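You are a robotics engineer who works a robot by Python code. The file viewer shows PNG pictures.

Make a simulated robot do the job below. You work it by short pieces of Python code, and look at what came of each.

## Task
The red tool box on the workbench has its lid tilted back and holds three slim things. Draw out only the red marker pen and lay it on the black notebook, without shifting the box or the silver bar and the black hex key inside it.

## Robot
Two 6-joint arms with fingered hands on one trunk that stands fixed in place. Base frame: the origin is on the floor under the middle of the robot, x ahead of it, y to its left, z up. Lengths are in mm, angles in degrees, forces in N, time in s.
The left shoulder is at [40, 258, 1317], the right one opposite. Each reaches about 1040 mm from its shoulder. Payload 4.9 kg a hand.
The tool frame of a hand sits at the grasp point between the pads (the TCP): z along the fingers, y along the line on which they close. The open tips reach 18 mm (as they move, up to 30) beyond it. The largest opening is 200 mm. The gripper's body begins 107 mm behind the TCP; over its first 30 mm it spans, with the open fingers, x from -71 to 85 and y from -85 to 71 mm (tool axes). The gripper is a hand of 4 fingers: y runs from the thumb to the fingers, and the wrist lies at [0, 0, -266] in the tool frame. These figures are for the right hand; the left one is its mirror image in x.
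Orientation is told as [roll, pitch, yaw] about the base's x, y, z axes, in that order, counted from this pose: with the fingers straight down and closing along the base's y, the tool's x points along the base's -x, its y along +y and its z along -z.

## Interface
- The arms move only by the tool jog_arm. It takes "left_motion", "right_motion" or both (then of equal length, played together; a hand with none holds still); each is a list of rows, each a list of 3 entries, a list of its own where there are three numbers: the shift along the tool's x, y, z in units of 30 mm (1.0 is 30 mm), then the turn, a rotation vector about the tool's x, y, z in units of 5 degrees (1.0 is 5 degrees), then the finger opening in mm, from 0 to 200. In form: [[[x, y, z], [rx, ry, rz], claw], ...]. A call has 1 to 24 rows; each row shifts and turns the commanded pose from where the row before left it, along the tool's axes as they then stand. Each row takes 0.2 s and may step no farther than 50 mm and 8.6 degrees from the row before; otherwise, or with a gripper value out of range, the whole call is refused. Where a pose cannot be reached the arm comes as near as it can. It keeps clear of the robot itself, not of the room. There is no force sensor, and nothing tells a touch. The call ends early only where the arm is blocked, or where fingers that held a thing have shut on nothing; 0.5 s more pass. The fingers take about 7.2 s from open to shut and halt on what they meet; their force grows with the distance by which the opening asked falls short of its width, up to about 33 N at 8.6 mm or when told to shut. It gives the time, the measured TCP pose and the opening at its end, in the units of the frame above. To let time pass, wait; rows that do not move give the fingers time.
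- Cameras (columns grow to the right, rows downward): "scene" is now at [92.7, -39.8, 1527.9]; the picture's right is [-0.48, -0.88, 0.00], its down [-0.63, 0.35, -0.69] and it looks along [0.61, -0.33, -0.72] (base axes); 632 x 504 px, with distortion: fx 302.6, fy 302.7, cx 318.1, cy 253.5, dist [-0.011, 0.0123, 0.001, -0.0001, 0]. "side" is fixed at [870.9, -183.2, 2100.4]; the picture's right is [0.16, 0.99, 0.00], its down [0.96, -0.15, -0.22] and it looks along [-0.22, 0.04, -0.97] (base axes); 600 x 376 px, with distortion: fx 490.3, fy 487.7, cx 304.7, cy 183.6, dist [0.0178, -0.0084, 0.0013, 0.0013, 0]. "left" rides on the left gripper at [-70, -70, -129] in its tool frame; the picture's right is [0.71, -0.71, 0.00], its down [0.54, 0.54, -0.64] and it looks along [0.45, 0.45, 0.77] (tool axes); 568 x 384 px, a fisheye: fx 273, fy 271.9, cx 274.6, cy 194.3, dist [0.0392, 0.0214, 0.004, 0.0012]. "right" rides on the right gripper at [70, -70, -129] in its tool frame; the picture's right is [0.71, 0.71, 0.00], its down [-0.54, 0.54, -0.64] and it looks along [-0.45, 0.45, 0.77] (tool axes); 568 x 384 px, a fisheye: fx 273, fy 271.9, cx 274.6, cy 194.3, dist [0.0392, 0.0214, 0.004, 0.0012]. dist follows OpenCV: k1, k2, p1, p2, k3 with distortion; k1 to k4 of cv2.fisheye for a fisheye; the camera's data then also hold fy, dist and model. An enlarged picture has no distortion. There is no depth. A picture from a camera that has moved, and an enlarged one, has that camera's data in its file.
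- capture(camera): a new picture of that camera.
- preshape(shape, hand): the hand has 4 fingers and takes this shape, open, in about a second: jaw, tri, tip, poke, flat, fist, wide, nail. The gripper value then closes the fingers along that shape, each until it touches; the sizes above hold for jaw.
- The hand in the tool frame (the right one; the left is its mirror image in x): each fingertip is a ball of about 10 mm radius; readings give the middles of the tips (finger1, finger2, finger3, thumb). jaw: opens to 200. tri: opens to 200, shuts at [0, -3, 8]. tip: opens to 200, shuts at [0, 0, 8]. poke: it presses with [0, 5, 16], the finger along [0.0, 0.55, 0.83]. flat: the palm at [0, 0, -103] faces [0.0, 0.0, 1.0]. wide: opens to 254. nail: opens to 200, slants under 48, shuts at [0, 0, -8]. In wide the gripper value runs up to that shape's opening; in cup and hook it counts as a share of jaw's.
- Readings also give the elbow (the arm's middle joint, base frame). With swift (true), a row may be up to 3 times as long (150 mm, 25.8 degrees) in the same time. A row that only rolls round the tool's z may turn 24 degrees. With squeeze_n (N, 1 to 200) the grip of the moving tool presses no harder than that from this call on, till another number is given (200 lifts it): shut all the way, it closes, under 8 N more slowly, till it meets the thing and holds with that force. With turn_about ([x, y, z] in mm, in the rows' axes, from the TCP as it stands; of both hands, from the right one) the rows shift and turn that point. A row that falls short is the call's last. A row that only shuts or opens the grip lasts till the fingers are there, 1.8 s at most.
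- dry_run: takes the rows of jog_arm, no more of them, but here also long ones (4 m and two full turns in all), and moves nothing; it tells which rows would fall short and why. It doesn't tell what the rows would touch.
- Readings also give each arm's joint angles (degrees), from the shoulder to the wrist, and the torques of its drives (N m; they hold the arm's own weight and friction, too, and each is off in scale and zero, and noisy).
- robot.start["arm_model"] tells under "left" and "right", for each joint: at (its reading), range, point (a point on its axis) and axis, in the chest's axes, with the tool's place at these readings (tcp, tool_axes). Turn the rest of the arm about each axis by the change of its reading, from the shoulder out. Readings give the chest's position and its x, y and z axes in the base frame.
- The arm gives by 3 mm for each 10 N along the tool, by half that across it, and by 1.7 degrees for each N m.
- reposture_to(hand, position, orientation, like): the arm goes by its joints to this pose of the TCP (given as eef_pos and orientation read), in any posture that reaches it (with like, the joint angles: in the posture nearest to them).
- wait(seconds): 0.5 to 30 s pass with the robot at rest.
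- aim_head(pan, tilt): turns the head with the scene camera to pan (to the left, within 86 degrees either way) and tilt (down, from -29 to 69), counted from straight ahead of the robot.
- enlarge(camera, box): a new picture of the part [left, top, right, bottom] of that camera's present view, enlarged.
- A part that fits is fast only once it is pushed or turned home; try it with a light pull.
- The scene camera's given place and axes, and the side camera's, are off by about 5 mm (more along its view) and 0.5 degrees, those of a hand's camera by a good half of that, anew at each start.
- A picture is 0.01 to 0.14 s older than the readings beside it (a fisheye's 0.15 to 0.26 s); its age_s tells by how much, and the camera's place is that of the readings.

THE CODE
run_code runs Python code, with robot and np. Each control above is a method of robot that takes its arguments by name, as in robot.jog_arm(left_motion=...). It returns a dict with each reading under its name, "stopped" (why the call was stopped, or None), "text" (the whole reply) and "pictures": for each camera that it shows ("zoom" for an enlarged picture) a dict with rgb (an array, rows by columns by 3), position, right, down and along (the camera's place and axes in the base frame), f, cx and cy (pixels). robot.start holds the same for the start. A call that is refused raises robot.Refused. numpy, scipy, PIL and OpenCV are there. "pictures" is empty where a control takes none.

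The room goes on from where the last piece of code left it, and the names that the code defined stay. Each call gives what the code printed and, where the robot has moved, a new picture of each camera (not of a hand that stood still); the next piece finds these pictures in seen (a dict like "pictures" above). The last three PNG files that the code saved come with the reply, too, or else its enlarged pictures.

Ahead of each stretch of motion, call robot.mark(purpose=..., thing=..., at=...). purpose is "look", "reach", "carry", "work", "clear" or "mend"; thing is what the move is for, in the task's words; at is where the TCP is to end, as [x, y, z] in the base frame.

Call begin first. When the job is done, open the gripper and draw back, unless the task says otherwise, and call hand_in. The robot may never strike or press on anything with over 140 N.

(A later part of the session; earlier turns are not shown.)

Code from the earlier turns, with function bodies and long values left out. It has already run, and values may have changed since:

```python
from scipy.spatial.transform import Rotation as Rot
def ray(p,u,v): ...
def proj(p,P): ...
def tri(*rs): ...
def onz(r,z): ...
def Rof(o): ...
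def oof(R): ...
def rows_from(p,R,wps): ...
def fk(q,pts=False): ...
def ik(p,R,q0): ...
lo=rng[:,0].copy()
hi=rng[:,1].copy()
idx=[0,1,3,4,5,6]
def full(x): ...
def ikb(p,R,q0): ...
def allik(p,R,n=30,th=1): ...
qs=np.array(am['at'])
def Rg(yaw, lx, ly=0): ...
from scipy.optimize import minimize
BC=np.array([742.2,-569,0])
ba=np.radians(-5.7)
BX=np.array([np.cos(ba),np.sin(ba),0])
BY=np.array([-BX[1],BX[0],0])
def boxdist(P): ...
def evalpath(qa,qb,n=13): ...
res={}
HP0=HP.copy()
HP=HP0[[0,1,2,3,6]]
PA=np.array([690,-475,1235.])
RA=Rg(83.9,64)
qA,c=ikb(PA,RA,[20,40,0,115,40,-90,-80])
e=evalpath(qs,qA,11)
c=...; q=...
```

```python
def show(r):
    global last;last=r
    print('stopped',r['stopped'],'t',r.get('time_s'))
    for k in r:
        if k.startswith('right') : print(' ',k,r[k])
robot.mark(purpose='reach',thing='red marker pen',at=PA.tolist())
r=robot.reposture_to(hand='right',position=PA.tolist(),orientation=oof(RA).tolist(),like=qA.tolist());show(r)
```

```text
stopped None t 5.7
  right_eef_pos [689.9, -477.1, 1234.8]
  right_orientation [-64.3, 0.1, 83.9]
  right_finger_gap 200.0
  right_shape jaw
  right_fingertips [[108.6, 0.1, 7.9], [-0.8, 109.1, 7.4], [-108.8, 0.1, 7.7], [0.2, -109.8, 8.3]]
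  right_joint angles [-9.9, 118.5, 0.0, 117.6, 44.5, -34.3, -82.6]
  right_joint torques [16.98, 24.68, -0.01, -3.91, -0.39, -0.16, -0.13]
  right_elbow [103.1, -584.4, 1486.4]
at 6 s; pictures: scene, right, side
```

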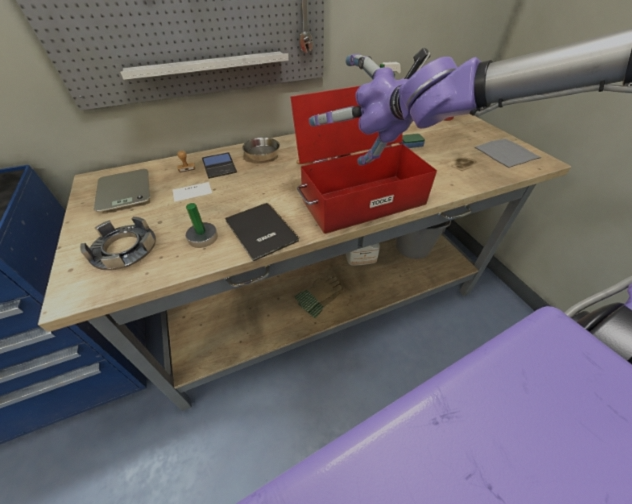

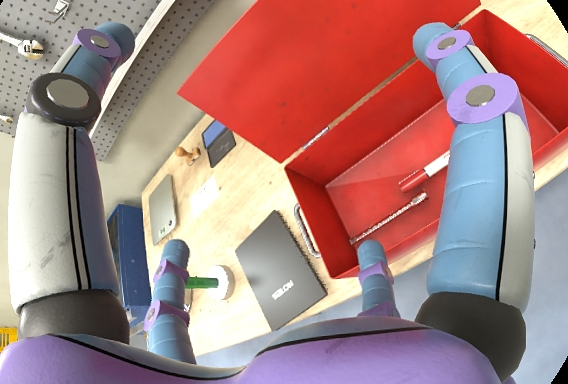

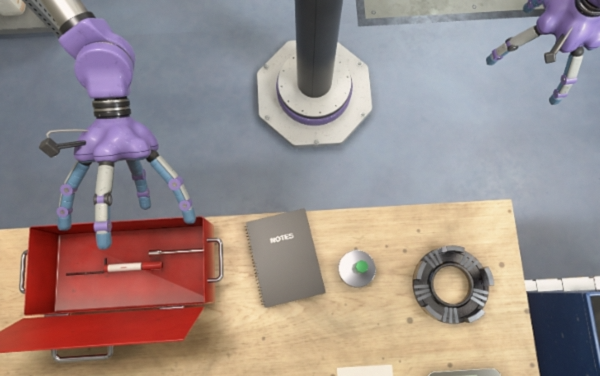

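```python
print(r['text'])
H1=seen['right']
q1=np.array(last['right_joint angles']);p1=np.array(last['right_eef_pos']);R1=Rof(last['right_orientation'])
print(fk(q1)[0])
for pit,P in ((3,[735,-568,1090]),(3,[735,-568,1130]),(10,[725,-560,1130]),(18,[720,-545,1130]),(18,[720,-545,1160]),(25,[710,-500,1150]),(25,[700,-460,1170]),(35,[710,-520,1170])):
    R=Rg(83.9,pit);q,c=ikb(np.array(P,float),R,[55,31,0,70,75,-140,-130]);e=evalpath(q1,q,21)
    print(pit,P,q,round(c,1),{k:round(v) for k,v in e.items() if k not in 'PR'});print(e['P'][::5].tolist().__repr__()[:0],[x.round().tolist() for x in e['P'][::4]])
    print('   ',robot.dry_run(right_motion=rows_from(p1,R1,[(P,R,200)]))['text'].split('\n')[0])
```

```text
time_s: 5.7
left_eef_pos: [444.3, 403.8, 1122.9]
left_orientation: [-0.1, 0.0, 0.0]
left_finger_gap: 199.8
left_shape: jaw
left_fingertips: [[-109.7, -0.2, 8.4], [0.0, 110.2, 7.3], [109.9, -0.1, 7.7], [-0.7, -109.5, 7.8]]
left_joint angles: [-8.0, 130.9, 0.0, 121.2, 143.5, -74.2, 136.8]
left_joint torques: [15.14, 10.64, -0.9, -7.47, 0.08, -0.02, 0.03]
left_elbow: [106.3, 539.3, 1558.1]
right_eef_pos: [689.9, -477.1, 1234.8]
right_orientation: [-64.3, 0.1, 83.9]
right_finger_gap: 200.0
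right_shape: jaw
right_fingertips: [[108.6, 0.1, 7.9], [-0.8, 109.1, 7.4], [-108.8, 0.1, 7.7], [0.2, -109.8, 8.3]]
right_joint angles: [-9.9, 118.5, 0.0, 117.6, 44.5, -34.3, -82.6]
right_joint torques: [16.98, 24.68, -0.01, -3.91, -0.39, -0.16, -0.13]
right_elbow: [103.1, -584.4, 1486.4]
chest position: [-1.1, -0.2, 1316.4]
chest axes: [[1.0, 0.0, 0.0001], [0.0, 1.0, 0.0001], [-0.0001, -0.0001, 1.0]]
head pan, tilt: [-28.7, 46.1]
[ 689.1 -474.9 1234. ]
3 [735, -568, 1090] [  71.4   25.9    0.    38.4   62.7 -139.1 -141.9] 0.0 {'dev': 411, 'sink': 15, 'L': 1007, 'A': 145, 'cl': -6}
 [[689.0, -475.0, 1234.0], [677.0, -717.0, 1359.0], [608.0, -882.0, 1319.0], [600.0, -897.0, 1185.0], [665.0, -769.0, 1086.0], [735.0, -568.0, 1090.0]]
    right hand would fall short: row 1 (row 1: joint 2, 4 at its end (1 is at the shoulder); short by 55.0 mm and 19.0 degrees; another posture of the arm reaches the last pose)
3 [735, -568, 1130] [  75.9   25.6    0.    36.4   64.1 -143.5 -139.3] 0.0 {'dev': 407, 'sink': 26, 'L': 1018, 'A': 149, 'cl': 6}
 [[689.0, -475.0, 1234.0], [673.0, -724.0, 1368.0], [600.0, -890.0, 1330.0], [595.0, -900.0, 1197.0], [665.0, -768.0, 1109.0], [735.0, -568.0, 1130.0]]
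    right hand would fall short: row 1 (row 1: joint 2, 4 at its end (1 is at the shoulder); short by 49.0 mm and 20.0 degrees; another posture of the arm reaches the last pose)
10 [725, -560, 1130] [  64.1   28.7    0.    56.7   77.5 -148.7 -130.3] 0.0 {'dev': 324, 'sink': 13, 'L': 804, 'A': 128, 'cl': 21}
 [[689.0, -475.0, 1234.0], [676.0, -682.0, 1330.0], [623.0, -814.0, 1298.0], [615.0, -823.0, 1198.0], [662.0, -721.0, 1125.0], [725.0, -560.0, 1130.0]]
    right hand would fall short: row 1 (row 1: joint 2, 4 at its end (1 is at the shoulder); short by 30.0 mm and 12.0 degrees; another posture of the arm reaches the last pose)
18 [720, -545, 1130] [  54.8   31.6    0.    71.5   80.8 -142.9 -129. ] 0.0 {'dev': 272, 'sink': 5, 'L': 658, 'A': 108, 'cl': 34}
 [[689.0, -475.0, 1234.0], [680.0, -647.0, 1306.0], [641.0, -755.0, 1279.0], [634.0, -765.0, 1200.0], [668.0, -683.0, 1136.0], [720.0, -545.0, 1130.0]]
    right hand would fall short: row 1 (row 1: joint 2, 4 at its end (1 is at the shoulder); short by 11.0 mm and 4.0 degrees; another posture of the arm reaches the last pose)
18 [720, -545, 1160] [  58.3   31.2    0.    70.4   83.7 -148.2 -125.5] 0.0 {'dev': 267, 'sink': 11, 'L': 662, 'A': 112, 'cl': 43}
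 [[689.0, -475.0, 1234.0], [677.0, -652.0, 1312.0], [636.0, -760.0, 1287.0], [629.0, -767.0, 1210.0], [665.0, -682.0, 1154.0], [720.0, -545.0, 1160.0]]
    right hand would fall short: row 1 (row 1: joint 2, 4 at its end (1 is at the shoulder); short by 11.0 mm and 5.0 degrees; another posture of the arm reaches the last pose)
25 [710, -500, 1150] [  48.4   31.9    0.    85.9   83.7 -141.9 -122.4] 0.0 {'dev': 230, 'sink': 7, 'L': 534, 'A': 92, 'cl': 53}
 [[689.0, -475.0, 1234.0], [679.0, -615.0, 1284.0], [650.0, -697.0, 1259.0], [644.0, -696.0, 1196.0], [670.0, -621.0, 1150.0], [710.0, -500.0, 1150.0]]
    right hand would fall short: row 1 (row 1: joint 2 at its end (1 is at the shoulder); short by 6.0 mm and 3.0 degrees; another posture of the arm reaches the last pose)
25 [700, -460, 1170] [  49.1   28.2    0.    90.7   90.1 -153.3 -110.7] 0.0 {'dev': 214, 'sink': 19, 'L': 518, 'A': 95, 'cl': 69}
 [[689.0, -475.0, 1234.0], [673.0, -611.0, 1275.0], [643.0, -679.0, 1242.0], [637.0, -662.0, 1184.0], [661.0, -578.0, 1151.0], [700.0, -460.0, 1170.0]]
    right hand would fall short: row 1 (row 1: joint 2 at its end (1 is at the shoulder); short by 15.0 mm and 8.0 degrees; another posture of the arm reaches the last pose)
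35 [710, -520, 1170] [  42.4   39.5    0.    92.9   79.6 -124.2 -130.4] 0.0 {'dev': 181, 'sink': 1, 'L': 430, 'A': 72, 'cl': 51}
 [[689.0, -475.0, 1234.0], [683.0, -590.0, 1280.0], [663.0, -662.0, 1268.0], [659.0, -672.0, 1223.0], [677.0, -619.0, 1181.0], [710.0, -520.0, 1170.0]]
    every row is in reach
at 6 s; pictures: scene, side
```

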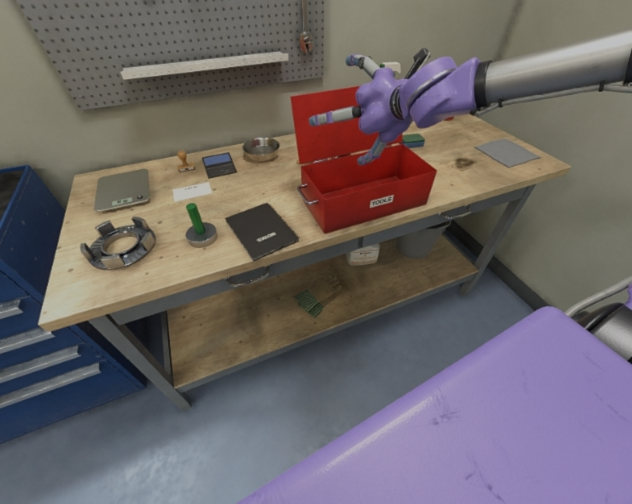

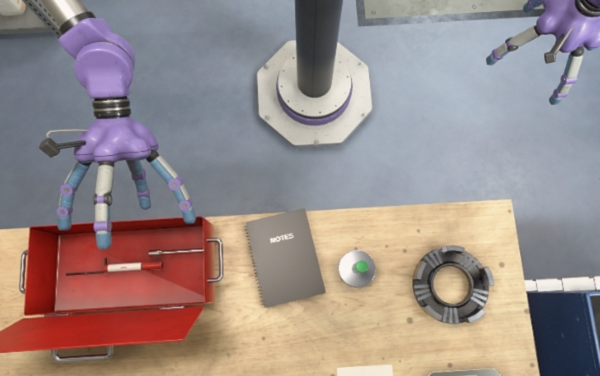

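```python
for pit,P in ((45,[705,-505,1190]),(45,[700,-440,1180]),(40,[700,-450,1170]),(45,[700,-430,1170]),(50,[700,-420,1180]),(35,[700,-460,1160]),(40,[690,-440,1160])):
    R=Rg(83.9,pit);q,c=ikb(np.array(P,float),R,[40,35,0,90,75,-120,-130]);e=evalpath(q1,q,21)
    d2=np.linalg.norm(e['P']-np.linspace(e['P'][0],e['P'][-1],21),axis=1).max()
    print(pit,P,q,round(c,1),{k:round(v) for k,v in e.items() if k not in 'PR'},round(d2),fk(q,True)[2][3])
    print('   ',robot.dry_run(right_motion=rows_from(p1,R1,[(P,R,200)]))['text'].split('\n')[0])
```

```text
45 [705, -505, 1190] [  34.9   45.4    0.   102.6   75.3 -109.  -131.7] 0.0 {'dev': 137, 'sink': 0, 'L': 316, 'A': 51, 'cl': 54} 141 [ 215.9 -523.7 1120.2]
    every row is in reach
45 [700, -440, 1180] [  34.4   35.7    0.   108.6   70.4 -117.5 -125.8] 0.0 {'dev': 125, 'sink': 4, 'L': 325, 'A': 51, 'cl': 45} 144 [ 237.4 -475.6 1084.8]
    every row is in reach
40 [700, -450, 1170] [  37.1   34.7    0.   104.5   74.5 -124.  -124.4] 0.0 {'dev': 147, 'sink': 4, 'L': 367, 'A': 61, 'cl': 47} 161 [ 250.4 -470.3 1091.5]
    every row is in reach
45 [700, -430, 1170] [  33.3   33.9    0.   109.3   68.4 -117.4 -125.9] 0.0 {'dev': 121, 'sink': 3, 'L': 329, 'A': 51, 'cl': 39} 144 [ 236.7 -466.1 1075.7]
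    every row is in reach
50 [700, -420, 1180] [  30.7   34.4    0.   113.    63.8 -111.2 -127.3] 0.0 {'dev': 101, 'sink': 3, 'L': 290, 'A': 42, 'cl': 38} 128 [ 224.5 -468.8 1068.4]
    every row is in reach
35 [700, -460, 1160] [  39.9   33.6    0.   100.1   78.3 -130.6 -122.8] 0.0 {'dev': 170, 'sink': 5, 'L': 412, 'A': 70, 'cl': 49} 179 [ 263.7 -464.3 1098.9]
    every row is in reach
40 [690, -440, 1160] [  34.7   34.8    0.   107.2   74.4 -123.9 -122.9] 0.0 {'dev': 136, 'sink': 3, 'L': 352, 'A': 58, 'cl': 48} 152 [ 240.4 -471.1 1083.2]
    every row is in reach
at 6 s; pictures: scene, side
```

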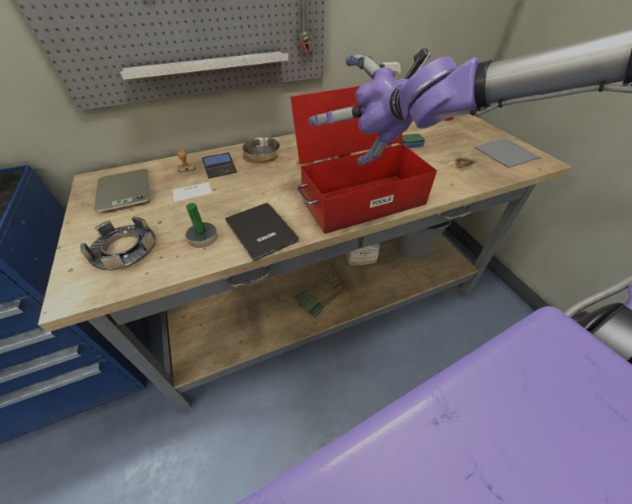

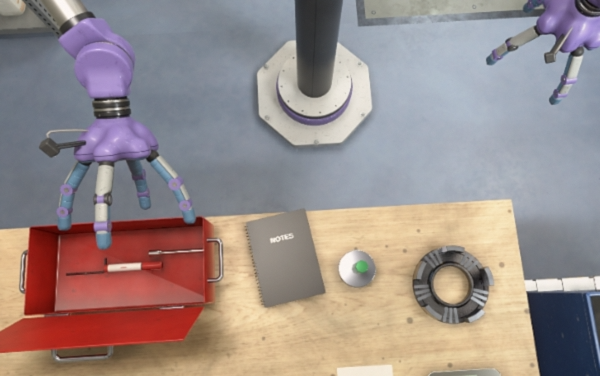

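```python
PB=np.array([712,-412,1185.]);RB=Rg(83.9,42);qB,c=ikb(PB,RB,[40,35,0,90,75,-120,-130]);e=evalpath(q1,qB,21)
d2=np.linalg.norm(e['P']-np.linspace(e['P'][0],e['P'][-1],21),axis=1).max()
print(qB,{k:round(v) for k,v in e.items() if k not in 'PR'},d2)
t=robot.dry_run(right_motion=rows_from(p1,R1,[(PB,RB,200)]))['text'].split('\n')[0];print(t)
if d2<185 and e['cl']>40 and 'another posture' in t:
    robot.mark(purpose='reach',thing='red marker pen',at=PB.tolist())
    try: show(robot.reposture_to(hand='right',position=PB.tolist(),orientation=oof(RB).tolist(),like=qB.tolist()))
    except robot.Refused as ex: print('refused',ex)
```

```text
[  39.6   27.     0.   105.6   69.  -127.9 -123.5] {'dev': 140, 'sink': 12, 'L': 391, 'A': 61, 'cl': 41} 171.94336899530626
right hand would fall short: row 1 (row 1: joint 2 at its end (1 is at the shoulder); short by 23.0 mm and 6.0 degrees; another posture of the arm reaches the last pose)
refused it found no way there; nothing moved
at 6 s; pictures: scene, side
```

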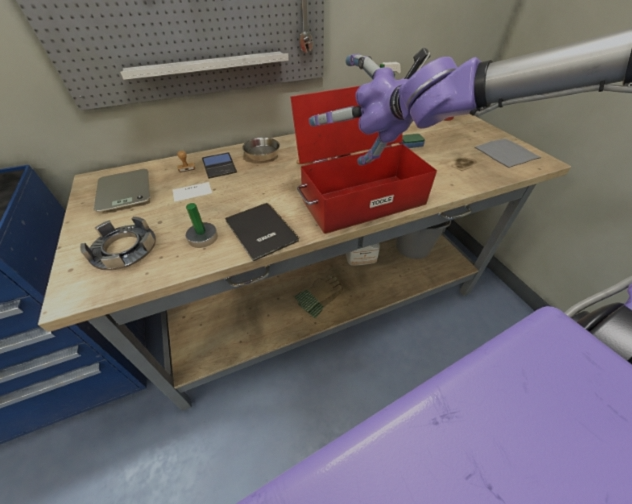

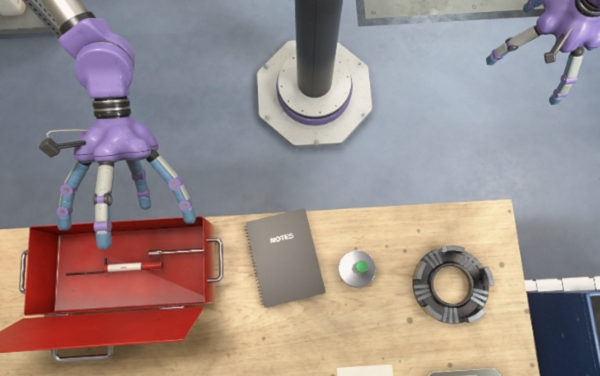

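```python
def ev2(qa,qb):
    e=evalpath(qa,qb,21);e['d2']=np.linalg.norm(e['P']-np.linspace(e['P'][0],e['P'][-1],21),axis=1).max();return e
def sm(e): return {k:round(v) for k,v in e.items() if k not in ('P','R')}
print('taken',sm(ev2(qs,q1)));print(ev2(qs,q1)['P'][::4]);print('asked',sm(ev2(qs,qA)))
print('refused',sm(ev2(q1,qB)));print(ev2(q1,qB)['P'][::2])
c_=[]
for pit in (30,40,50,60,70):
  for x in (680,720,760):
    for y in (-480,-440,-400,-360):
      for z in (1200,1240,1280):
        P=np.array([x,y,z],float);R=Rg(83.9,pit);q,c=ikb(P,R,[40,35,0,90,75,-120,-130])
        if c>.1 or q[1]>31 or q[1]<22 or (q<lo+5)[idx].any(): continue
        e=ev2(q1,q)
        if e['d2']<195 and e['cl']>55: print(pit,P,q,sm(e));c_.append((pit,P,q))
```

```text
taken {'dev': 129, 'sink': 0, 'L': 474, 'A': 181, 'cl': 71, 'd2': 177}
[[ 485.6 -553.9 1122.8]
 [ 549.8 -442.6 1140.2]
 [ 614.4 -368.5 1196.5]
 [ 672.  -359.3 1254.1]
 [ 704.3 -406.9 1271.4]
 [ 689.1 -474.9 1234. ]]
asked {'dev': 156, 'sink': 0, 'L': 676, 'A': 233, 'cl': 71, 'd2': 237}
refused {'dev': 140, 'sink': 12, 'L': 391, 'A': 61, 'cl': 41, 'd2': 172}
[[ 689.1 -474.9 1234. ]
 [ 686.9 -525.1 1253.9]
 [ 680.  -566.5 1260.3]
 [ 672.3 -596.1 1254.6]
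 [ 666.8 -611.5 1239.9]
 [ 665.5 -611.4 1220.4]
 [ 669.1 -596.  1200.4]
 [ 677.2 -566.2 1184. ]
 [ 688.5 -523.9 1174.6]
 [ 700.8 -471.6 1174.5]
 [ 712.  -412.  1185. ]]
30 [ 680. -440. 1200.] [  47.    29.7    0.    99.6   94.9 -155.7 -104.2] {'dev': 179, 'sink': 28, 'L': 448, 'A': 88, 'cl': 76, 'd2': 193}
40 [ 680. -400. 1200.] [  39.9   27.7    0.   110.3   78.6 -139.3 -113.4] {'dev': 130, 'sink': 21, 'L': 373, 'A': 65, 'cl': 64, 'd2': 161}
40 [ 680. -400. 1240.] [  45.7   26.5    0.   108.6   85.  -148.5 -107.5] {'dev': 140, 'sink': 33, 'L': 393, 'A': 72, 'cl': 76, 'd2': 171}
40 [ 720. -440. 1240.] [  49.1   28.4    0.    98.8   76.9 -136.8 -120.5] {'dev': 176, 'sink': 19, 'L': 434, 'A': 73, 'cl': 76, 'd2': 194}
50 [ 680. -400. 1280.] [  44.    30.     0.   114.2   76.3 -134.5 -115.1] {'dev': 115, 'sink': 0, 'L': 322, 'A': 55, 'cl': 76, 'd2': 144}
50 [ 720. -400. 1240.] [  41.8   25.8    0.   108.8   64.2 -123.6 -125.6] {'dev': 125, 'sink': 16, 'L': 356, 'A': 53, 'cl': 68, 'd2': 161}
50 [ 720. -400. 1280.] [  47.4   24.7    0.   107.    67.8 -130.3 -122.7] {'dev': 139, 'sink': 0, 'L': 380, 'A': 59, 'cl': 76, 'd2': 172}
50 [ 760. -440. 1240.] [  45.5   27.8    0.    99.    61.3 -115.2 -134. ] {'dev': 165, 'sink': 8, 'L': 411, 'A': 57, 'cl': 75, 'd2': 186}
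60 [ 680. -360. 1240.] [  30.9   25.3    0.   123.5   54.5 -114.  -125.9] {'dev': 61, 'sink': 19, 'L': 250, 'A': 31, 'cl': 61, 'd2': 108}
60 [ 680. -360. 1280.] [  37.2   24.2    0.   122.2   59.  -121.5 -123.1] {'dev': 73, 'sink': 0, 'L': 271, 'A': 36, 'cl': 76, 'd2': 119}
60 [ 720. -400. 1240.] [  33.7   29.9    0.   114.9   54.7 -105.3 -131.2] {'dev': 87, 'sink': 8, 'L': 267, 'A': 34, 'cl': 68, 'd2': 122}
60 [ 720. -400. 1280.] [  39.5   28.8    0.   113.7   58.2 -111.9 -129.4] {'dev': 101, 'sink': 0, 'L': 288, 'A': 39, 'cl': 76, 'd2': 133}
60 [ 760. -440. 1280.] [  42.9   30.8    0.   104.2   56.7 -103.9 -136.7] {'dev': 139, 'sink': 0, 'L': 338, 'A': 43, 'cl': 76, 'd2': 154}
60 [ 760. -400. 1240.] [  38.1   24.3    0.   107.5   49.3 -102.6 -137.3] {'dev': 114, 'sink': 8, 'L': 337, 'A': 39, 'cl': 67, 'd2': 152}
60 [ 760. -400. 1280.] [  43.4   23.6    0.   106.3   52.1 -108.4 -135.7] {'dev': 128, 'sink': 0, 'L': 357, 'A': 44, 'cl': 76, 'd2': 162}
70 [ 680. -360. 1280.] [  28.8   28.     0.   126.9   47.  -101.8 -129.1] {'dev': 40, 'sink': 0, 'L': 201, 'A': 19, 'cl': 76, 'd2': 84}
70 [ 720. -360. 1240.] [  27.1   22.2    0.   120.6   38.4  -92.4 -137.6] {'dev': 49, 'sink': 15, 'L': 226, 'A': 20, 'cl': 56, 'd2': 99}
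70 [ 760. -400. 1240.] [  30.6   26.8    0.   111.8   40.5  -85.2 -141.1] {'dev': 79, 'sink': 5, 'L': 259, 'A': 24, 'cl': 66, 'd2': 116}
70 [ 760. -400. 1280.] [  35.8   26.4    0.   111.3   43.6  -91.1 -139.9] {'dev': 92, 'sink': 0, 'L': 276, 'A': 28, 'cl': 76, 'd2': 125}
at 6 s; pictures: none, as the robot has not moved
```

```python
def trycands(cs):
    for pit,P in cs:
        P=np.array(P,float);R=Rg(83.9,pit);q,c=ikb(P,R,[40,35,0,90,75,-120,-130])
        t=robot.dry_run(right_motion=rows_from(p1,R1,[(P,R,200)]))['text'].split('\n')[0]
        print(pit,P,q,sm(ev2(q1,q)),t[60:])
        if 'another posture' not in t: continue
        robot.mark(purpose='reach',thing='red marker pen',at=P.tolist())
        try:
            show(robot.reposture_to(hand='right',position=P.tolist(),orientation=oof(R).tolist(),like=q.tolist()));return True
        except robot.Refused as ex: print('  refused',ex)
trycands([(50,[720,-415,1235]),(60,[725,-395,1240]),(50,[690,-400,1280]),(60,[720,-395,1280]),(70,[685,-360,1280])])
```

```text
50 [ 720. -415. 1235.] [  40.8   28.9    0.   108.2   65.4 -120.7 -126.6] {'dev': 127, 'sink': 16, 'L': 345, 'A': 52, 'cl': 68, 'd2': 157} d (1 is at the shoulder); short by 13.0 mm and 3.0 degrees; another posture of the arm reaches the last pose)
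  refused it found no way there; nothing moved
60 [ 725. -395. 1240.] [  34.4   27.9    0.   114.2   53.3 -105.8 -132.1] {'dev': 89, 'sink': 9, 'L': 279, 'A': 35, 'cl': 67, 'd2': 127} d (1 is at the shoulder); short by 19.0 mm and 1.0 degrees; another posture of the arm reaches the last pose)
  refused it found no way there; nothing moved
50 [ 690. -400. 1280.] [  44.8   28.5    0.   112.4   74.1 -133.7 -117. ] {'dev': 121, 'sink': 0, 'L': 335, 'A': 56, 'cl': 76, 'd2': 151} d (1 is at the shoulder); short by 16.0 mm and 3.0 degrees; another posture of the arm reaches the last pose)
  refused it found no way there; nothing moved
60 [ 720. -395. 1280.] [  39.6   27.7    0.   113.9   57.5 -112.6 -129.4] {'dev': 100, 'sink': 0, 'L': 292, 'A': 39, 'cl': 76, 'd2': 134} d (1 is at the shoulder); short by 21.0 mm and 1.0 degrees; another posture of the arm reaches the last pose)
  refused it found no way there; nothing moved
70 [ 685. -360. 1280.] [  29.3   27.1    0.   126.1   46.3 -101.6 -130.1] {'dev': 42, 'sink': 0, 'L': 205, 'A': 20, 'cl': 76, 'd2': 87} d (1 is at the shoulder); short by 21.0 mm and 1.0 degrees; another posture of the arm reaches the last pose)
  refused it found no way there; nothing moved
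at 6 s; pictures: scene, side
```

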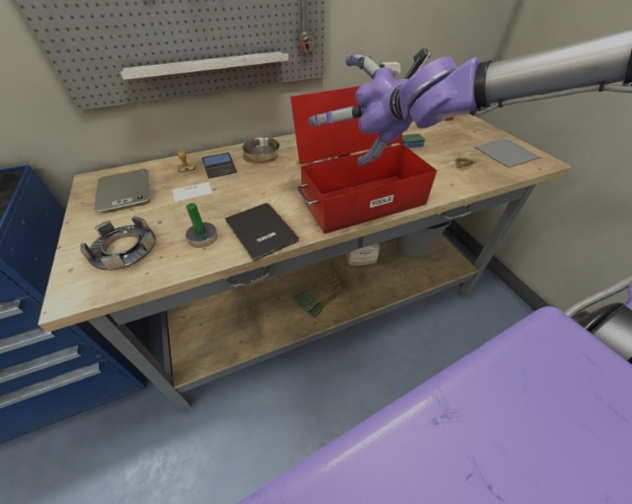

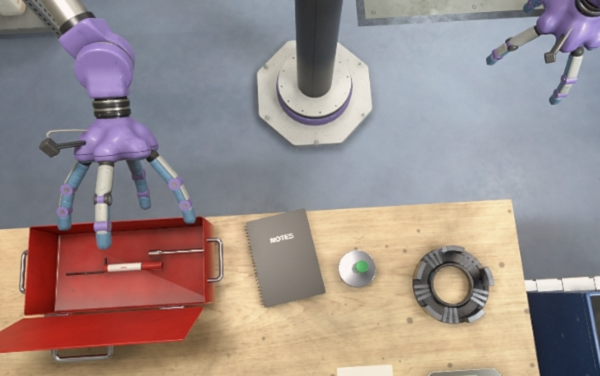

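```python
Pg=np.array([741,-568,930.]);Rgr=Rg(83.9,3)
off=p1-fk(q1)[0];print(off)
for pit in (64,60):
  for y in (-505,-515,-520,-525,-530,-540,-550):
    P=np.array([690,y,1235.]);R=Rg(83.9,pit);q,c=ikb(P-off,R,q1)
    w=[(P,R,200),(P+[0,0,-40],R,200),([715,-550,1150],Rg(83.9,35),200),([735,-568,1090],Rgr,200),(Pg,Rgr,200)]
    print(pit,y,q,round(c,1),robot.dry_run(right_motion=rows_from(p1,R1,w))['text'].split('\n')[0])
```

```text
[ 0.8 -2.2  0.8]
64 -505 [ -6.2 109.8   0.  115.2  52.2 -35.9 -97.6] 0.0 right hand would fall short: row 4, 5 (row 4: joint 2, 4, 6 at its end (1 is at the shoulder); short by 41.0 mm and 20.0 degrees; another posture of the arm reaches the last pose)
64 -515 [  -4.6  106.3    0.   114.4   55.   -37.1 -103.1] 0.0 right hand would fall short: row 4, 5 (row 4: joint 2, 4, 6 at its end (1 is at the shoulder); short by 41.0 mm and 20.0 degrees; another posture of the arm reaches the last pose)
64 -520 [  -3.6  104.4    0.   113.9   56.4  -37.9 -106. ] 0.0 right hand would fall short: row 4, 5 (row 4: joint 2, 4, 6 at its end (1 is at the shoulder); short by 41.0 mm and 20.0 degrees; another posture of the arm reaches the last pose)
64 -525 [  -2.5  102.4    0.   113.4   57.9  -38.9 -108.9] 0.0 right hand would fall short: row 4, 5 (row 4: joint 2, 4, 6 at its end (1 is at the shoulder); short by 41.0 mm and 20.0 degrees; another posture of the arm reaches the last pose)
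64 -530 [  -1.3  100.1    0.   113.    59.4  -40.1 -111.9] 0.0 right hand would fall short: row 4, 5 (row 4: joint 2, 4, 6 at its end (1 is at the shoulder); short by 41.0 mm and 20.0 degrees; another posture of the arm reaches the last pose)
64 -540 [   2.9   93.     0.   112.    62.9  -44.9 -119.5] 0.0 every row is in reach
64 -550 [   4.8   90.     0.   110.7   64.9  -46.9 -123.4] 2.5 right hand would fall short: row 2 (row 2: the arm can't take that pose from this posture; short by 41.0 mm and 0.0 degrees; another posture of the arm reaches the last pose)
60 -505 [  -7.7  115.9    0.   113.5   61.2  -33.2 -101.7] 0.0 right hand would fall short: row 4, 5 (row 4: joint 2, 4, 6 at its end (1 is at the shoulder); short by 41.0 mm and 20.0 degrees; another posture of the arm reaches the last pose)
60 -515 [  -6.7  113.3    0.   112.6   63.4  -34.1 -106. ] 0.0 right hand would fall short: row 4, 5 (row 4: joint 2, 4, 6 at its end (1 is at the shoulder); short by 41.0 mm and 20.0 degrees; another posture of the arm reaches the last pose)
60 -520 [  -6.1  112.     0.   112.1   64.5  -34.6 -108.1] 0.0 right hand would fall short: row 4, 5 (row 4: joint 2, 4, 6 at its end (1 is at the shoulder); short by 41.0 mm and 20.0 degrees; another posture of the arm reaches the last pose)
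60 -525 [  -5.5  110.7    0.   111.6   65.6  -35.1 -110.2] 0.0 right hand would fall short: row 4, 5 (row 4: joint 2, 4, 6 at its end (1 is at the shoulder); short by 41.0 mm and 20.0 degrees; another posture of the arm reaches the last pose)
60 -530 [  -4.9  109.4    0.   111.2   66.6  -35.7 -112.3] 0.0 right hand would fall short: row 4, 5 (row 4: joint 2, 4, 6 at its end (1 is at the shoulder); short by 41.0 mm and 20.0 degrees; another posture of the arm reaches the last pose)
60 -540 [  -3.6  106.7    0.   110.2   68.7  -36.9 -116.3] 0.0 right hand would fall short: row 4, 5 (row 4: joint 2, 4, 6 at its end (1 is at the shoulder); short by 41.0 mm and 20.0 degrees; another posture of the arm reaches the last pose)
60 -550 [  -2.1  104.     0.   109.2   70.7  -38.4 -120.3] 0.0 right hand would fall short: row 4, 5 (row 4: joint 2, 4, 6 at its end (1 is at the shoulder); short by 41.0 mm and 20.0 degrees; another posture of the arm reaches the last pose)
at 6 s; pictures: scene, side
```

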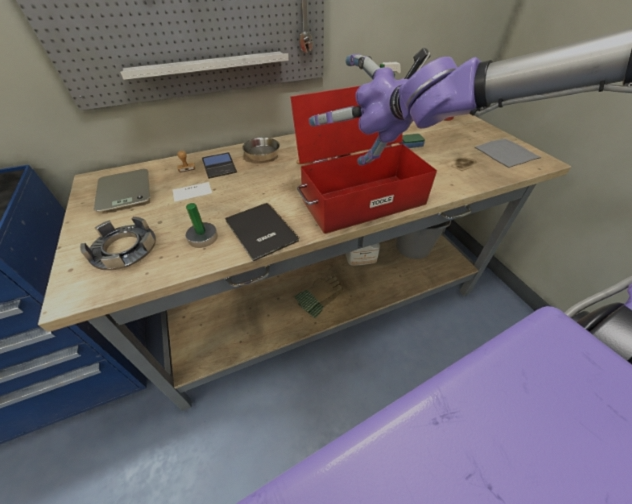

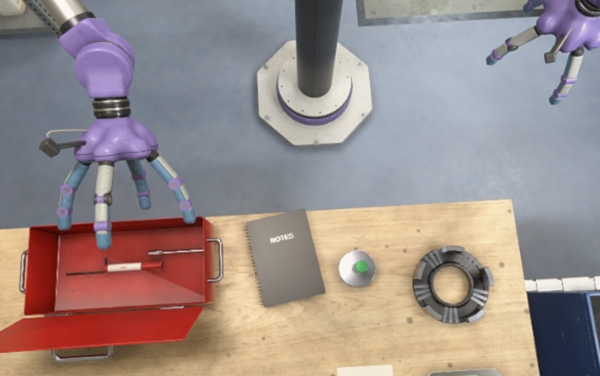

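```python
robot.mark(purpose='reach',thing='red marker pen',at=[741,-568,925])
show(robot.preshape(shape='nail',hand='right'))
q1=np.array(last['right_joint angles']);p1=np.array(last['right_eef_pos']);R1=Rof(last['right_orientation'])
a1,B1=fk(q1);off=p1-a1;dR=B1.T@R1;print(off,Rot.from_matrix(dR).as_rotvec(degrees=True))
def crosspath(pit,P,n,dy=0):
    q,c=ikb(np.array(P,float)-off,Rg(83.9,pit)@dR.T,[30,50,0,105,70,-95,-130])
    w=[]
    for t in np.arange(1,n+1)/n:
        a,B=fk(q1+(q-q1)*t);w.append((a+off+[0,dy*np.sin(np.pi*t),0],B@dR,200-5.5*len(w)-5.5))
    return w,q
for pit,P,n in ((50,[705,-545,1190],14),(50,[705,-545,1190],20),(55,[705,-545,1180],12),(55,[705,-545,1180],18),(50,[715,-575,1175],12),(50,[715,-575,1175],18)):
    out=[]
    for dy in (3,1.5,0,-1.5,-3):
        w,q=crosspath(pit,P,n,dy)
        t=robot.dry_run(right_motion=rows_from(p1,R1,w+[([735,-568,1090],Rgr,100),(Pg,Rgr,100)]))['text'].split('\n')[0]
        out.append('OK' if 'every row' in t else t[28:60])
    print(pit,P,n,q,sm(ev2(q1,q)),'miny',min(x[0][1] for x in w).round(),out)
```

```text
stopped None t 6.6
  right_eef_pos [690.0, -476.9, 1234.9]
  right_orientation [-64.3, 0.1, 83.9]
  right_finger_gap 200.0
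  right_shape nail
  right_fingertips [[139.9, 0.4, -8.0], [-0.8, 109.1, 7.4], [-139.9, 0.5, -7.3], [0.2, -109.8, 8.3]]
  right_joint angles [-9.9, 118.5, 0.0, 117.6, 44.6, -34.2, -82.6]
  right_joint torques [16.9, 23.11, -0.46, -4.42, -0.52, -0.23, -0.03]
  right_elbow [103.1, -584.4, 1486.4]
[ 1.  -2.4  1.2] [ 0.2  0.1 -0.1]
50 [705, -545, 1190] 14 [  28.4   55.4    0.   102.3   75.   -91.9 -137.1] {'dev': 99, 'sink': 0, 'L': 263, 'A': 39, 'cl': 45, 'd2': 114} miny -622.0 [' row 15, 16 (row 15: joint 2, 4,', ' row 15, 16 (row 15: joint 2, 4,', ' row 15, 16 (row 15: joint 2, 4,', 'OK', ' row 15, 16 (row 15: joint 2, 4,']
50 [705, -545, 1190] 20 [  28.4   55.4    0.   102.3   75.   -91.9 -137.1] {'dev': 99, 'sink': 0, 'L': 263, 'A': 39, 'cl': 45, 'd2': 114} miny -622.0 [' row 21, 22 (row 21: joint 2, 4,', ' row 21, 22 (row 21: joint 2, 4,', ' row 21, 22 (row 21: joint 2, 4,', 'OK', 'OK']
55 [705, -545, 1180] 12 [  20.9   60.9    0.   105.3   70.5  -77.9 -137.5] {'dev': 79, 'sink': 0, 'L': 211, 'A': 27, 'cl': 29, 'd2': 87} miny -596.0 [' row 13, 14 (row 13: joint 2, 4,', ' row 13, 14 (row 13: joint 2, 4,', ' row 13, 14 (row 13: joint 2, 4,', 'OK', 'OK']
55 [705, -545, 1180] 18 [  20.9   60.9    0.   105.3   70.5  -77.9 -137.5] {'dev': 79, 'sink': 0, 'L': 211, 'A': 27, 'cl': 29, 'd2': 87} miny -597.0 [' row 19, 20 (row 19: joint 2, 4,', ' row 19, 20 (row 19: joint 2, 4,', 'OK', 'OK', 'OK']
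50 [715, -575, 1175] 12 [  28.    56.1    0.    97.5   74.7  -87.2 -142.6] {'dev': 106, 'sink': 0, 'L': 292, 'A': 40, 'cl': 29, 'd2': 121} miny -644.0 [' row 13, 14 (row 13: joint 4, 6 ', ' row 13, 14 (row 13: joint 4, 6 ', ' row 13, 14 (row 13: joint 4, 6 ', 'OK', ' row 13, 14 (row 13: joint 4, 6 ']
50 [715, -575, 1175] 18 [  28.    56.1    0.    97.5   74.7  -87.2 -142.6] {'dev': 106, 'sink': 0, 'L': 292, 'A': 40, 'cl': 29, 'd2': 121} miny -644.0 [' row 19, 20 (row 19: joint 4, 6 ', ' row 19, 20 (row 19: joint 4, 6 ', ' row 19, 20 (row 19: joint 4, 6 ', 'OK', 'OK']
at 7 s; pictures: scene, side
```

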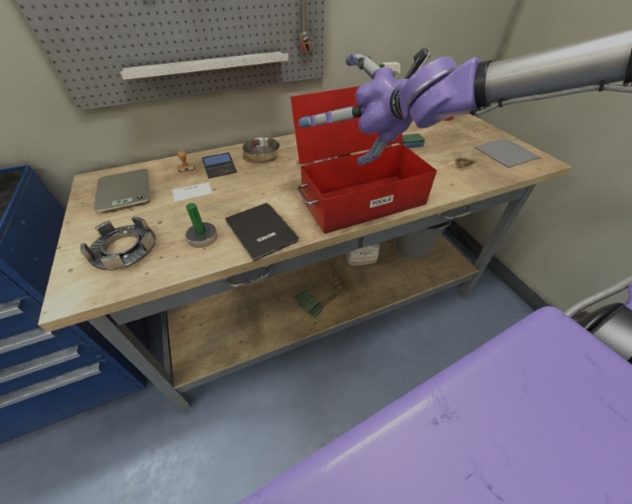

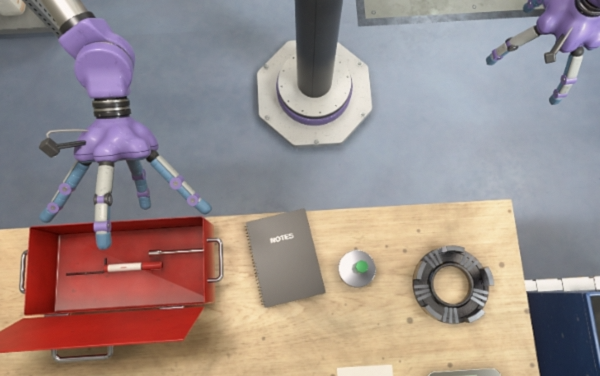

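```python
for pit,P,n in ((55,[705,-545,1185],20),(55,[705,-545,1185],22),(58,[705,-545,1180],16),(58,[705,-545,1180],20),(52,[705,-555,1175],22)):
    out=[]
    for dy in (1,0,-1,-2,-3,-4,-5):
        w,q=crosspath(pit,P,n,dy)
        t=robot.dry_run(right_motion=rows_from(p1,R1,w+[([735,-568,1090],Rgr,100),(Pg,Rgr,100)]))['text'].split('\n')[0]
        out.append('OK' if 'every row' in t else t[28:40])
    print(pit,P,n,q,sm(ev2(q1,q)),'miny',min(x[0][1] for x in w).round(),out)
robot.enlarge(camera='side',box=[45,160,205,260])
robot.enlarge(camera='scene',box=[290,40,430,175])
```

```text
55 [705, -545, 1185] 20 [  21.6   60.8    0.   105.2   70.9  -78.7 -137.4] {'dev': 79, 'sink': 0, 'L': 211, 'A': 28, 'cl': 34, 'd2': 88} miny -600.0 [' row 21, 22 ', ' row 21, 22 ', 'OK', 'OK', 'OK', 'OK', 'OK']
55 [705, -545, 1185] 22 [  21.6   60.8    0.   105.2   70.9  -78.7 -137.4] {'dev': 79, 'sink': 0, 'L': 211, 'A': 28, 'cl': 34, 'd2': 88} miny -600.0 [' row 23, 24 ', 'OK', 'OK', 'OK', 'OK', 'OK', 'OK']
58 [705, -545, 1180] 16 [  17.1   64.2    0.   106.7   67.6  -70.4 -136.6] {'dev': 67, 'sink': 0, 'L': 182, 'A': 21, 'cl': 25, 'd2': 72} miny -585.0 [' row 17, 18 ', ' row 17, 18 ', 'OK', 'OK', 'OK', 'OK', 'OK']
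58 [705, -545, 1180] 20 [  17.1   64.2    0.   106.7   67.6  -70.4 -136.6] {'dev': 67, 'sink': 0, 'L': 182, 'A': 21, 'cl': 25, 'd2': 72} miny -585.0 [' row 21, 22 ', 'OK', 'OK', 'OK', 'OK', 'OK', 'OK']
52 [705, -555, 1175] 22 [  23.6   59.2    0.   102.7   73.3  -82.9 -139. ] {'dev': 90, 'sink': 0, 'L': 242, 'A': 33, 'cl': 27, 'd2': 100} miny -616.0 [' row 23, 24 ', 'OK', 'OK', 'OK', 'OK', 'OK', 'OK']
at 7 s; pictures: scene, side, 143_zoom.png, 144_zoom.png
```

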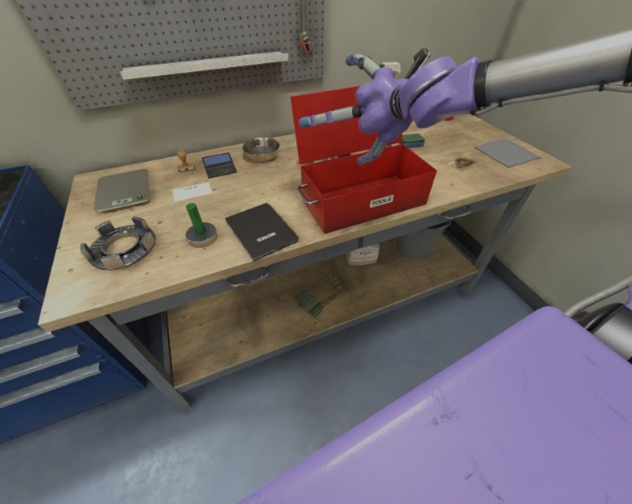

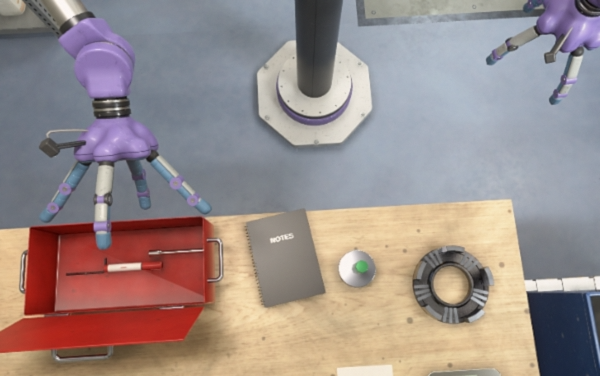

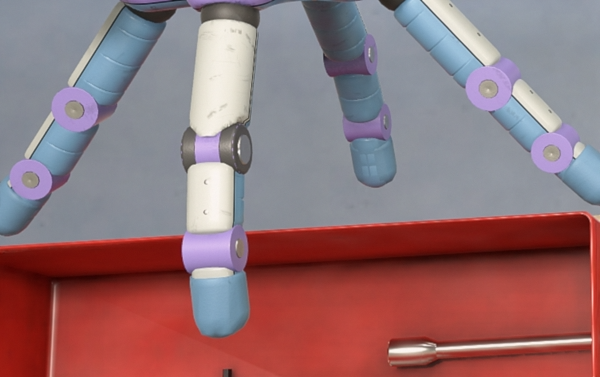

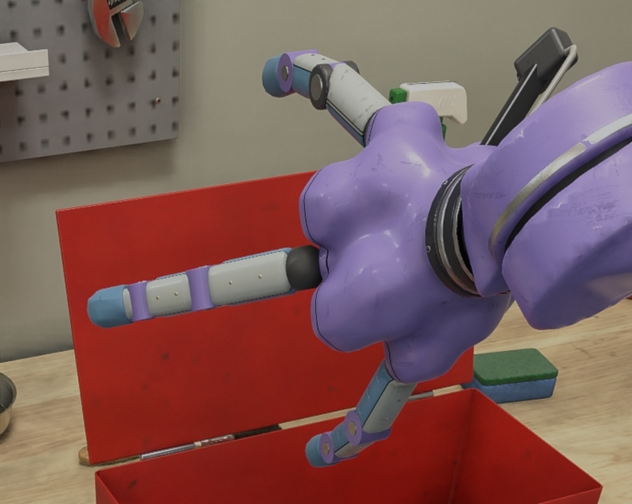

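```python
robot.mark(purpose='reach',thing='red marker pen',at=[705,-545,1180])
show(robot.preshape(shape='tip',hand='right'))
w,q=crosspath(58,[705,-545,1180],20,-2)
t=robot.dry_run(right_motion=rows_from(p1,R1,w+[([735,-568,1090],Rgr,100),(Pg,Rgr,100)]))['text'].split('\n')[0];print(t)
if 'every row' in t:
    show(robot.jog_arm(right_motion=rows_from(p1,R1,w)))
    cp,cR=w[-1][0],w[-1][1]
```

```text
stopped None t 7.5
  right_eef_pos [690.0, -476.9, 1234.9]
  right_orientation [-64.3, 0.1, 83.9]
  right_finger_gap 199.7
  right_shape tip
  right_fingertips [[146.6, 0.0, -13.2], [-0.8, 109.1, 7.4], [-146.3, -0.2, -12.5], [0.2, -109.8, 8.3]]
  right_joint angles [-9.9, 118.5, 0.0, 117.6, 44.6, -34.2, -82.6]
  right_joint torques [16.96, 22.87, -0.26, -4.54, -0.49, -0.23, -0.11]
  right_elbow [103.1, -584.4, 1486.4]
every row is in reach
stopped None t 12.0
  right_eef_pos [706.8, -543.3, 1180.4]
  right_orientation [-57.8, 0.1, 83.7]
  right_finger_gap 85.1
  right_shape tip
  right_fingertips [[142.2, 0.8, -10.1], [0.5, 49.7, 7.1], [-141.2, 0.8, -9.0], [0.3, -52.4, 8.4]]
  right_joint angles [-16.3, 116.2, 0.0, 106.7, 56.9, -25.4, -102.8]
  right_joint torques [18.05, 25.81, -0.65, -4.97, -0.27, 0.1, -0.2]
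  right_elbow [118.6, -593.7, 1464.0]
  right joints allow a turn about the tool's z of [310.0, -30.0]
at 12 s; pictures: scene, right, side
```

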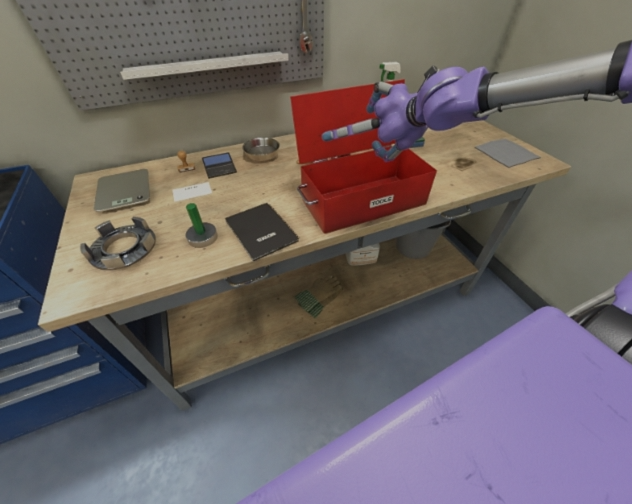

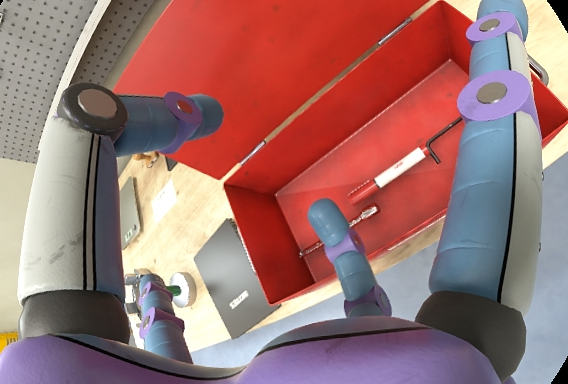

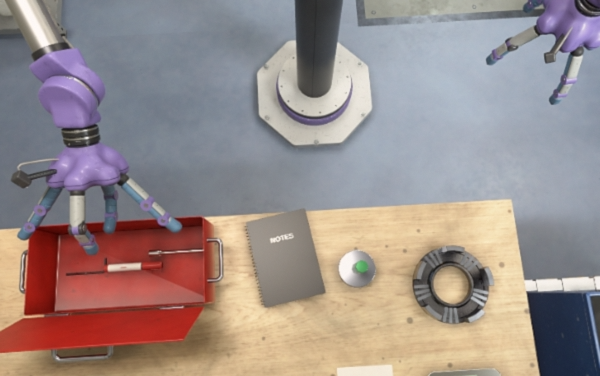

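```python
print(last['text']);H2=seen['right']
q2=np.array(last['right_joint angles']);p2=np.array(last['right_eef_pos']);R2=Rof(last['right_orientation'])
print(fk(q2)[0],p2)
print(robot.dry_run(right_motion=rows_from(p2,R2,[([735,-568,1090],Rgr,100),(Pg,Rgr,100)]))['text'])
for a in (-25,-35,-45,-60,-75):
    print(a,robot.dry_run(right_motion=[[[0,0,0],[0,0,a/5],85]])['text'].split('\n')[0])
zh=robot.enlarge(camera='right',box=[280,90,490,270]);ZH2=zh['pictures']['zoom']
```

```text
time_s: 12.0
left_eef_pos: [444.3, 403.7, 1122.9]
left_orientation: [-0.1, 0.0, 0.0]
left_finger_gap: 199.9
left_shape: jaw
left_fingertips: [[-109.7, -0.2, 8.4], [0.0, 110.2, 7.3], [109.9, -0.1, 7.7], [-0.7, -109.5, 7.8]]
left_joint angles: [-8.0, 130.9, 0.0, 121.2, 143.5, -74.1, 136.8]
left_joint torques: [14.52, 10.68, -1.08, -7.22, 0.18, 0.09, 0.04]
left_elbow: [108.6, 542.6, 1555.0]
right_eef_pos: [706.8, -543.3, 1180.4]
right_orientation: [-57.8, 0.1, 83.7]
right_finger_gap: 85.1
right_shape: tip
right_fingertips: [[142.2, 0.8, -10.1], [0.5, 49.7, 7.1], [-141.2, 0.8, -9.0], [0.3, -52.4, 8.4]]
right_joint angles: [-16.3, 116.2, 0.0, 106.7, 56.9, -25.4, -102.8]
right_joint torques: [18.05, 25.81, -0.65, -4.97, -0.27, 0.1, -0.2]
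right_elbow: [118.6, -593.7, 1464.0]
right joints allow a turn about the tool's z of: [310.0, -30.0]
chest position: [-1.1, -0.2, 1316.4]
chest axes: [[1.0, -0.0001, 0.0001], [0.0001, 1.0, 0.0002], [-0.0001, -0.0002, 1.0]]
head pan, tilt: [-28.7, 46.1]
[ 704.6 -543.  1178.9] [ 706.8 -543.3 1180.4]
right hand would fall short: row 1, 2 (row 1: joint 2, 4, 6 at its end (1 is at the shoulder); short by 36.0 mm and 20.0 degrees; another posture of the arm reaches the last pose)
right fingertips at the last pose, as now bent (base frame): [[724.0, -708.0, 939.0], [690.0, -562.0, 920.0], [753.0, -427.0, 939.0], [791.0, -572.0, 924.0]]
-25 every row is in reach
-35 every row is in reach
-45 every row is in reach
-60 every row is in reach
-75 right hand would fall short: row 1 (row 1: joint 6 at its end (1 is at the shoulder); short by 2.0 mm and 3.0 degrees; another posture of the arm reaches the last pose)
at 12 s; pictures: scene, side, 156_zoom.png
```

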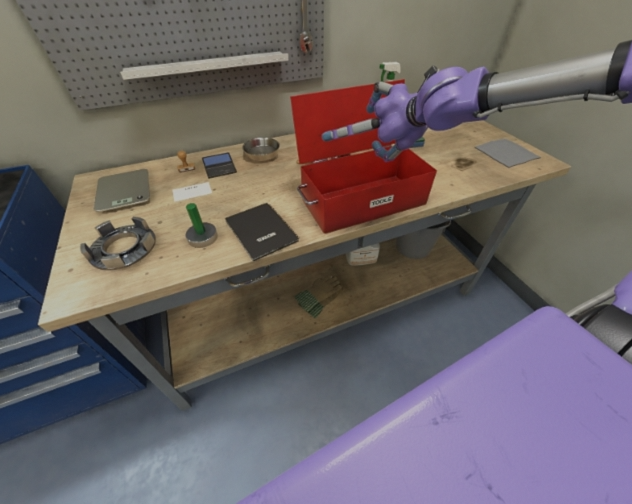

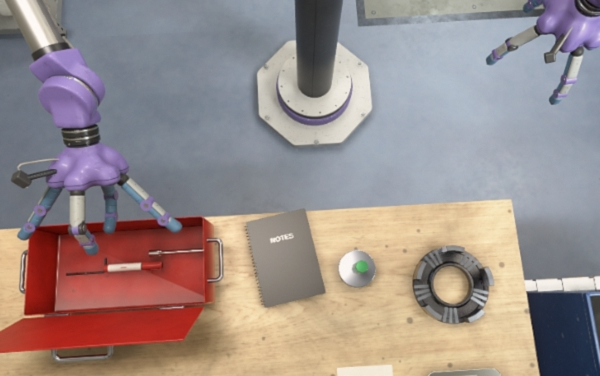

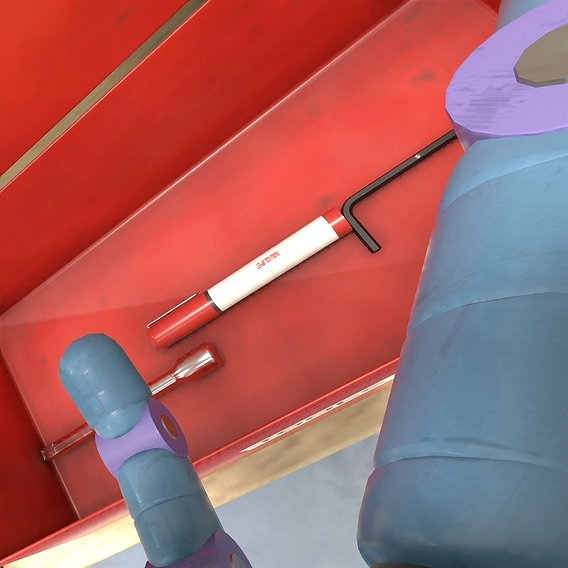

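```python
HP=np.array([[0,52,8],[0,-52,8],[143,0,-10],[-143,0,-10],[75,-75,-130],[0,75,-50]],float)
PC=np.array([708,-546,1178.]);RC=Rg(83.9,57);qC,c=ikb(PC,RC,[17,64,0,106,67,-70,-136]);print(qC,c,sm(ev2(q2,qC)))
robot.mark(purpose='reach',thing='red marker pen',at=PC.tolist())
try: show(robot.reposture_to(hand='right',position=PC.tolist(),orientation=oof(RC).tolist(),like=qC.tolist()))
except robot.Refused as ex: print('refused',ex)
```

```text
[  19.1   62.     0.   105.4   68.   -73.  -138. ] 1.109728603059775e-25 {'dev': 66, 'sink': 0, 'L': 139, 'A': 16, 'cl': 73, 'd2': 67}
stopped None t 15.6
  right_eef_pos [709.6, -545.7, 1178.1]
  right_orientation [-57.1, -0.1, 83.7]
  right_finger_gap 89.7
  right_shape tip
  right_fingertips [[146.7, 0.5, -13.4], [-0.3, 55.2, 8.1], [-145.7, -0.1, -13.4], [-0.1, -55.0, 8.1]]
  right_joint angles [-17.4, 117.7, 0.0, 105.6, 58.9, -24.0, -104.0]
  right_joint torques [17.92, 25.77, 0.11, -4.66, -0.22, 0.14, -0.12]
  right_elbow [126.0, -588.3, 1474.8]
at 16 s; pictures: scene, right, side
```

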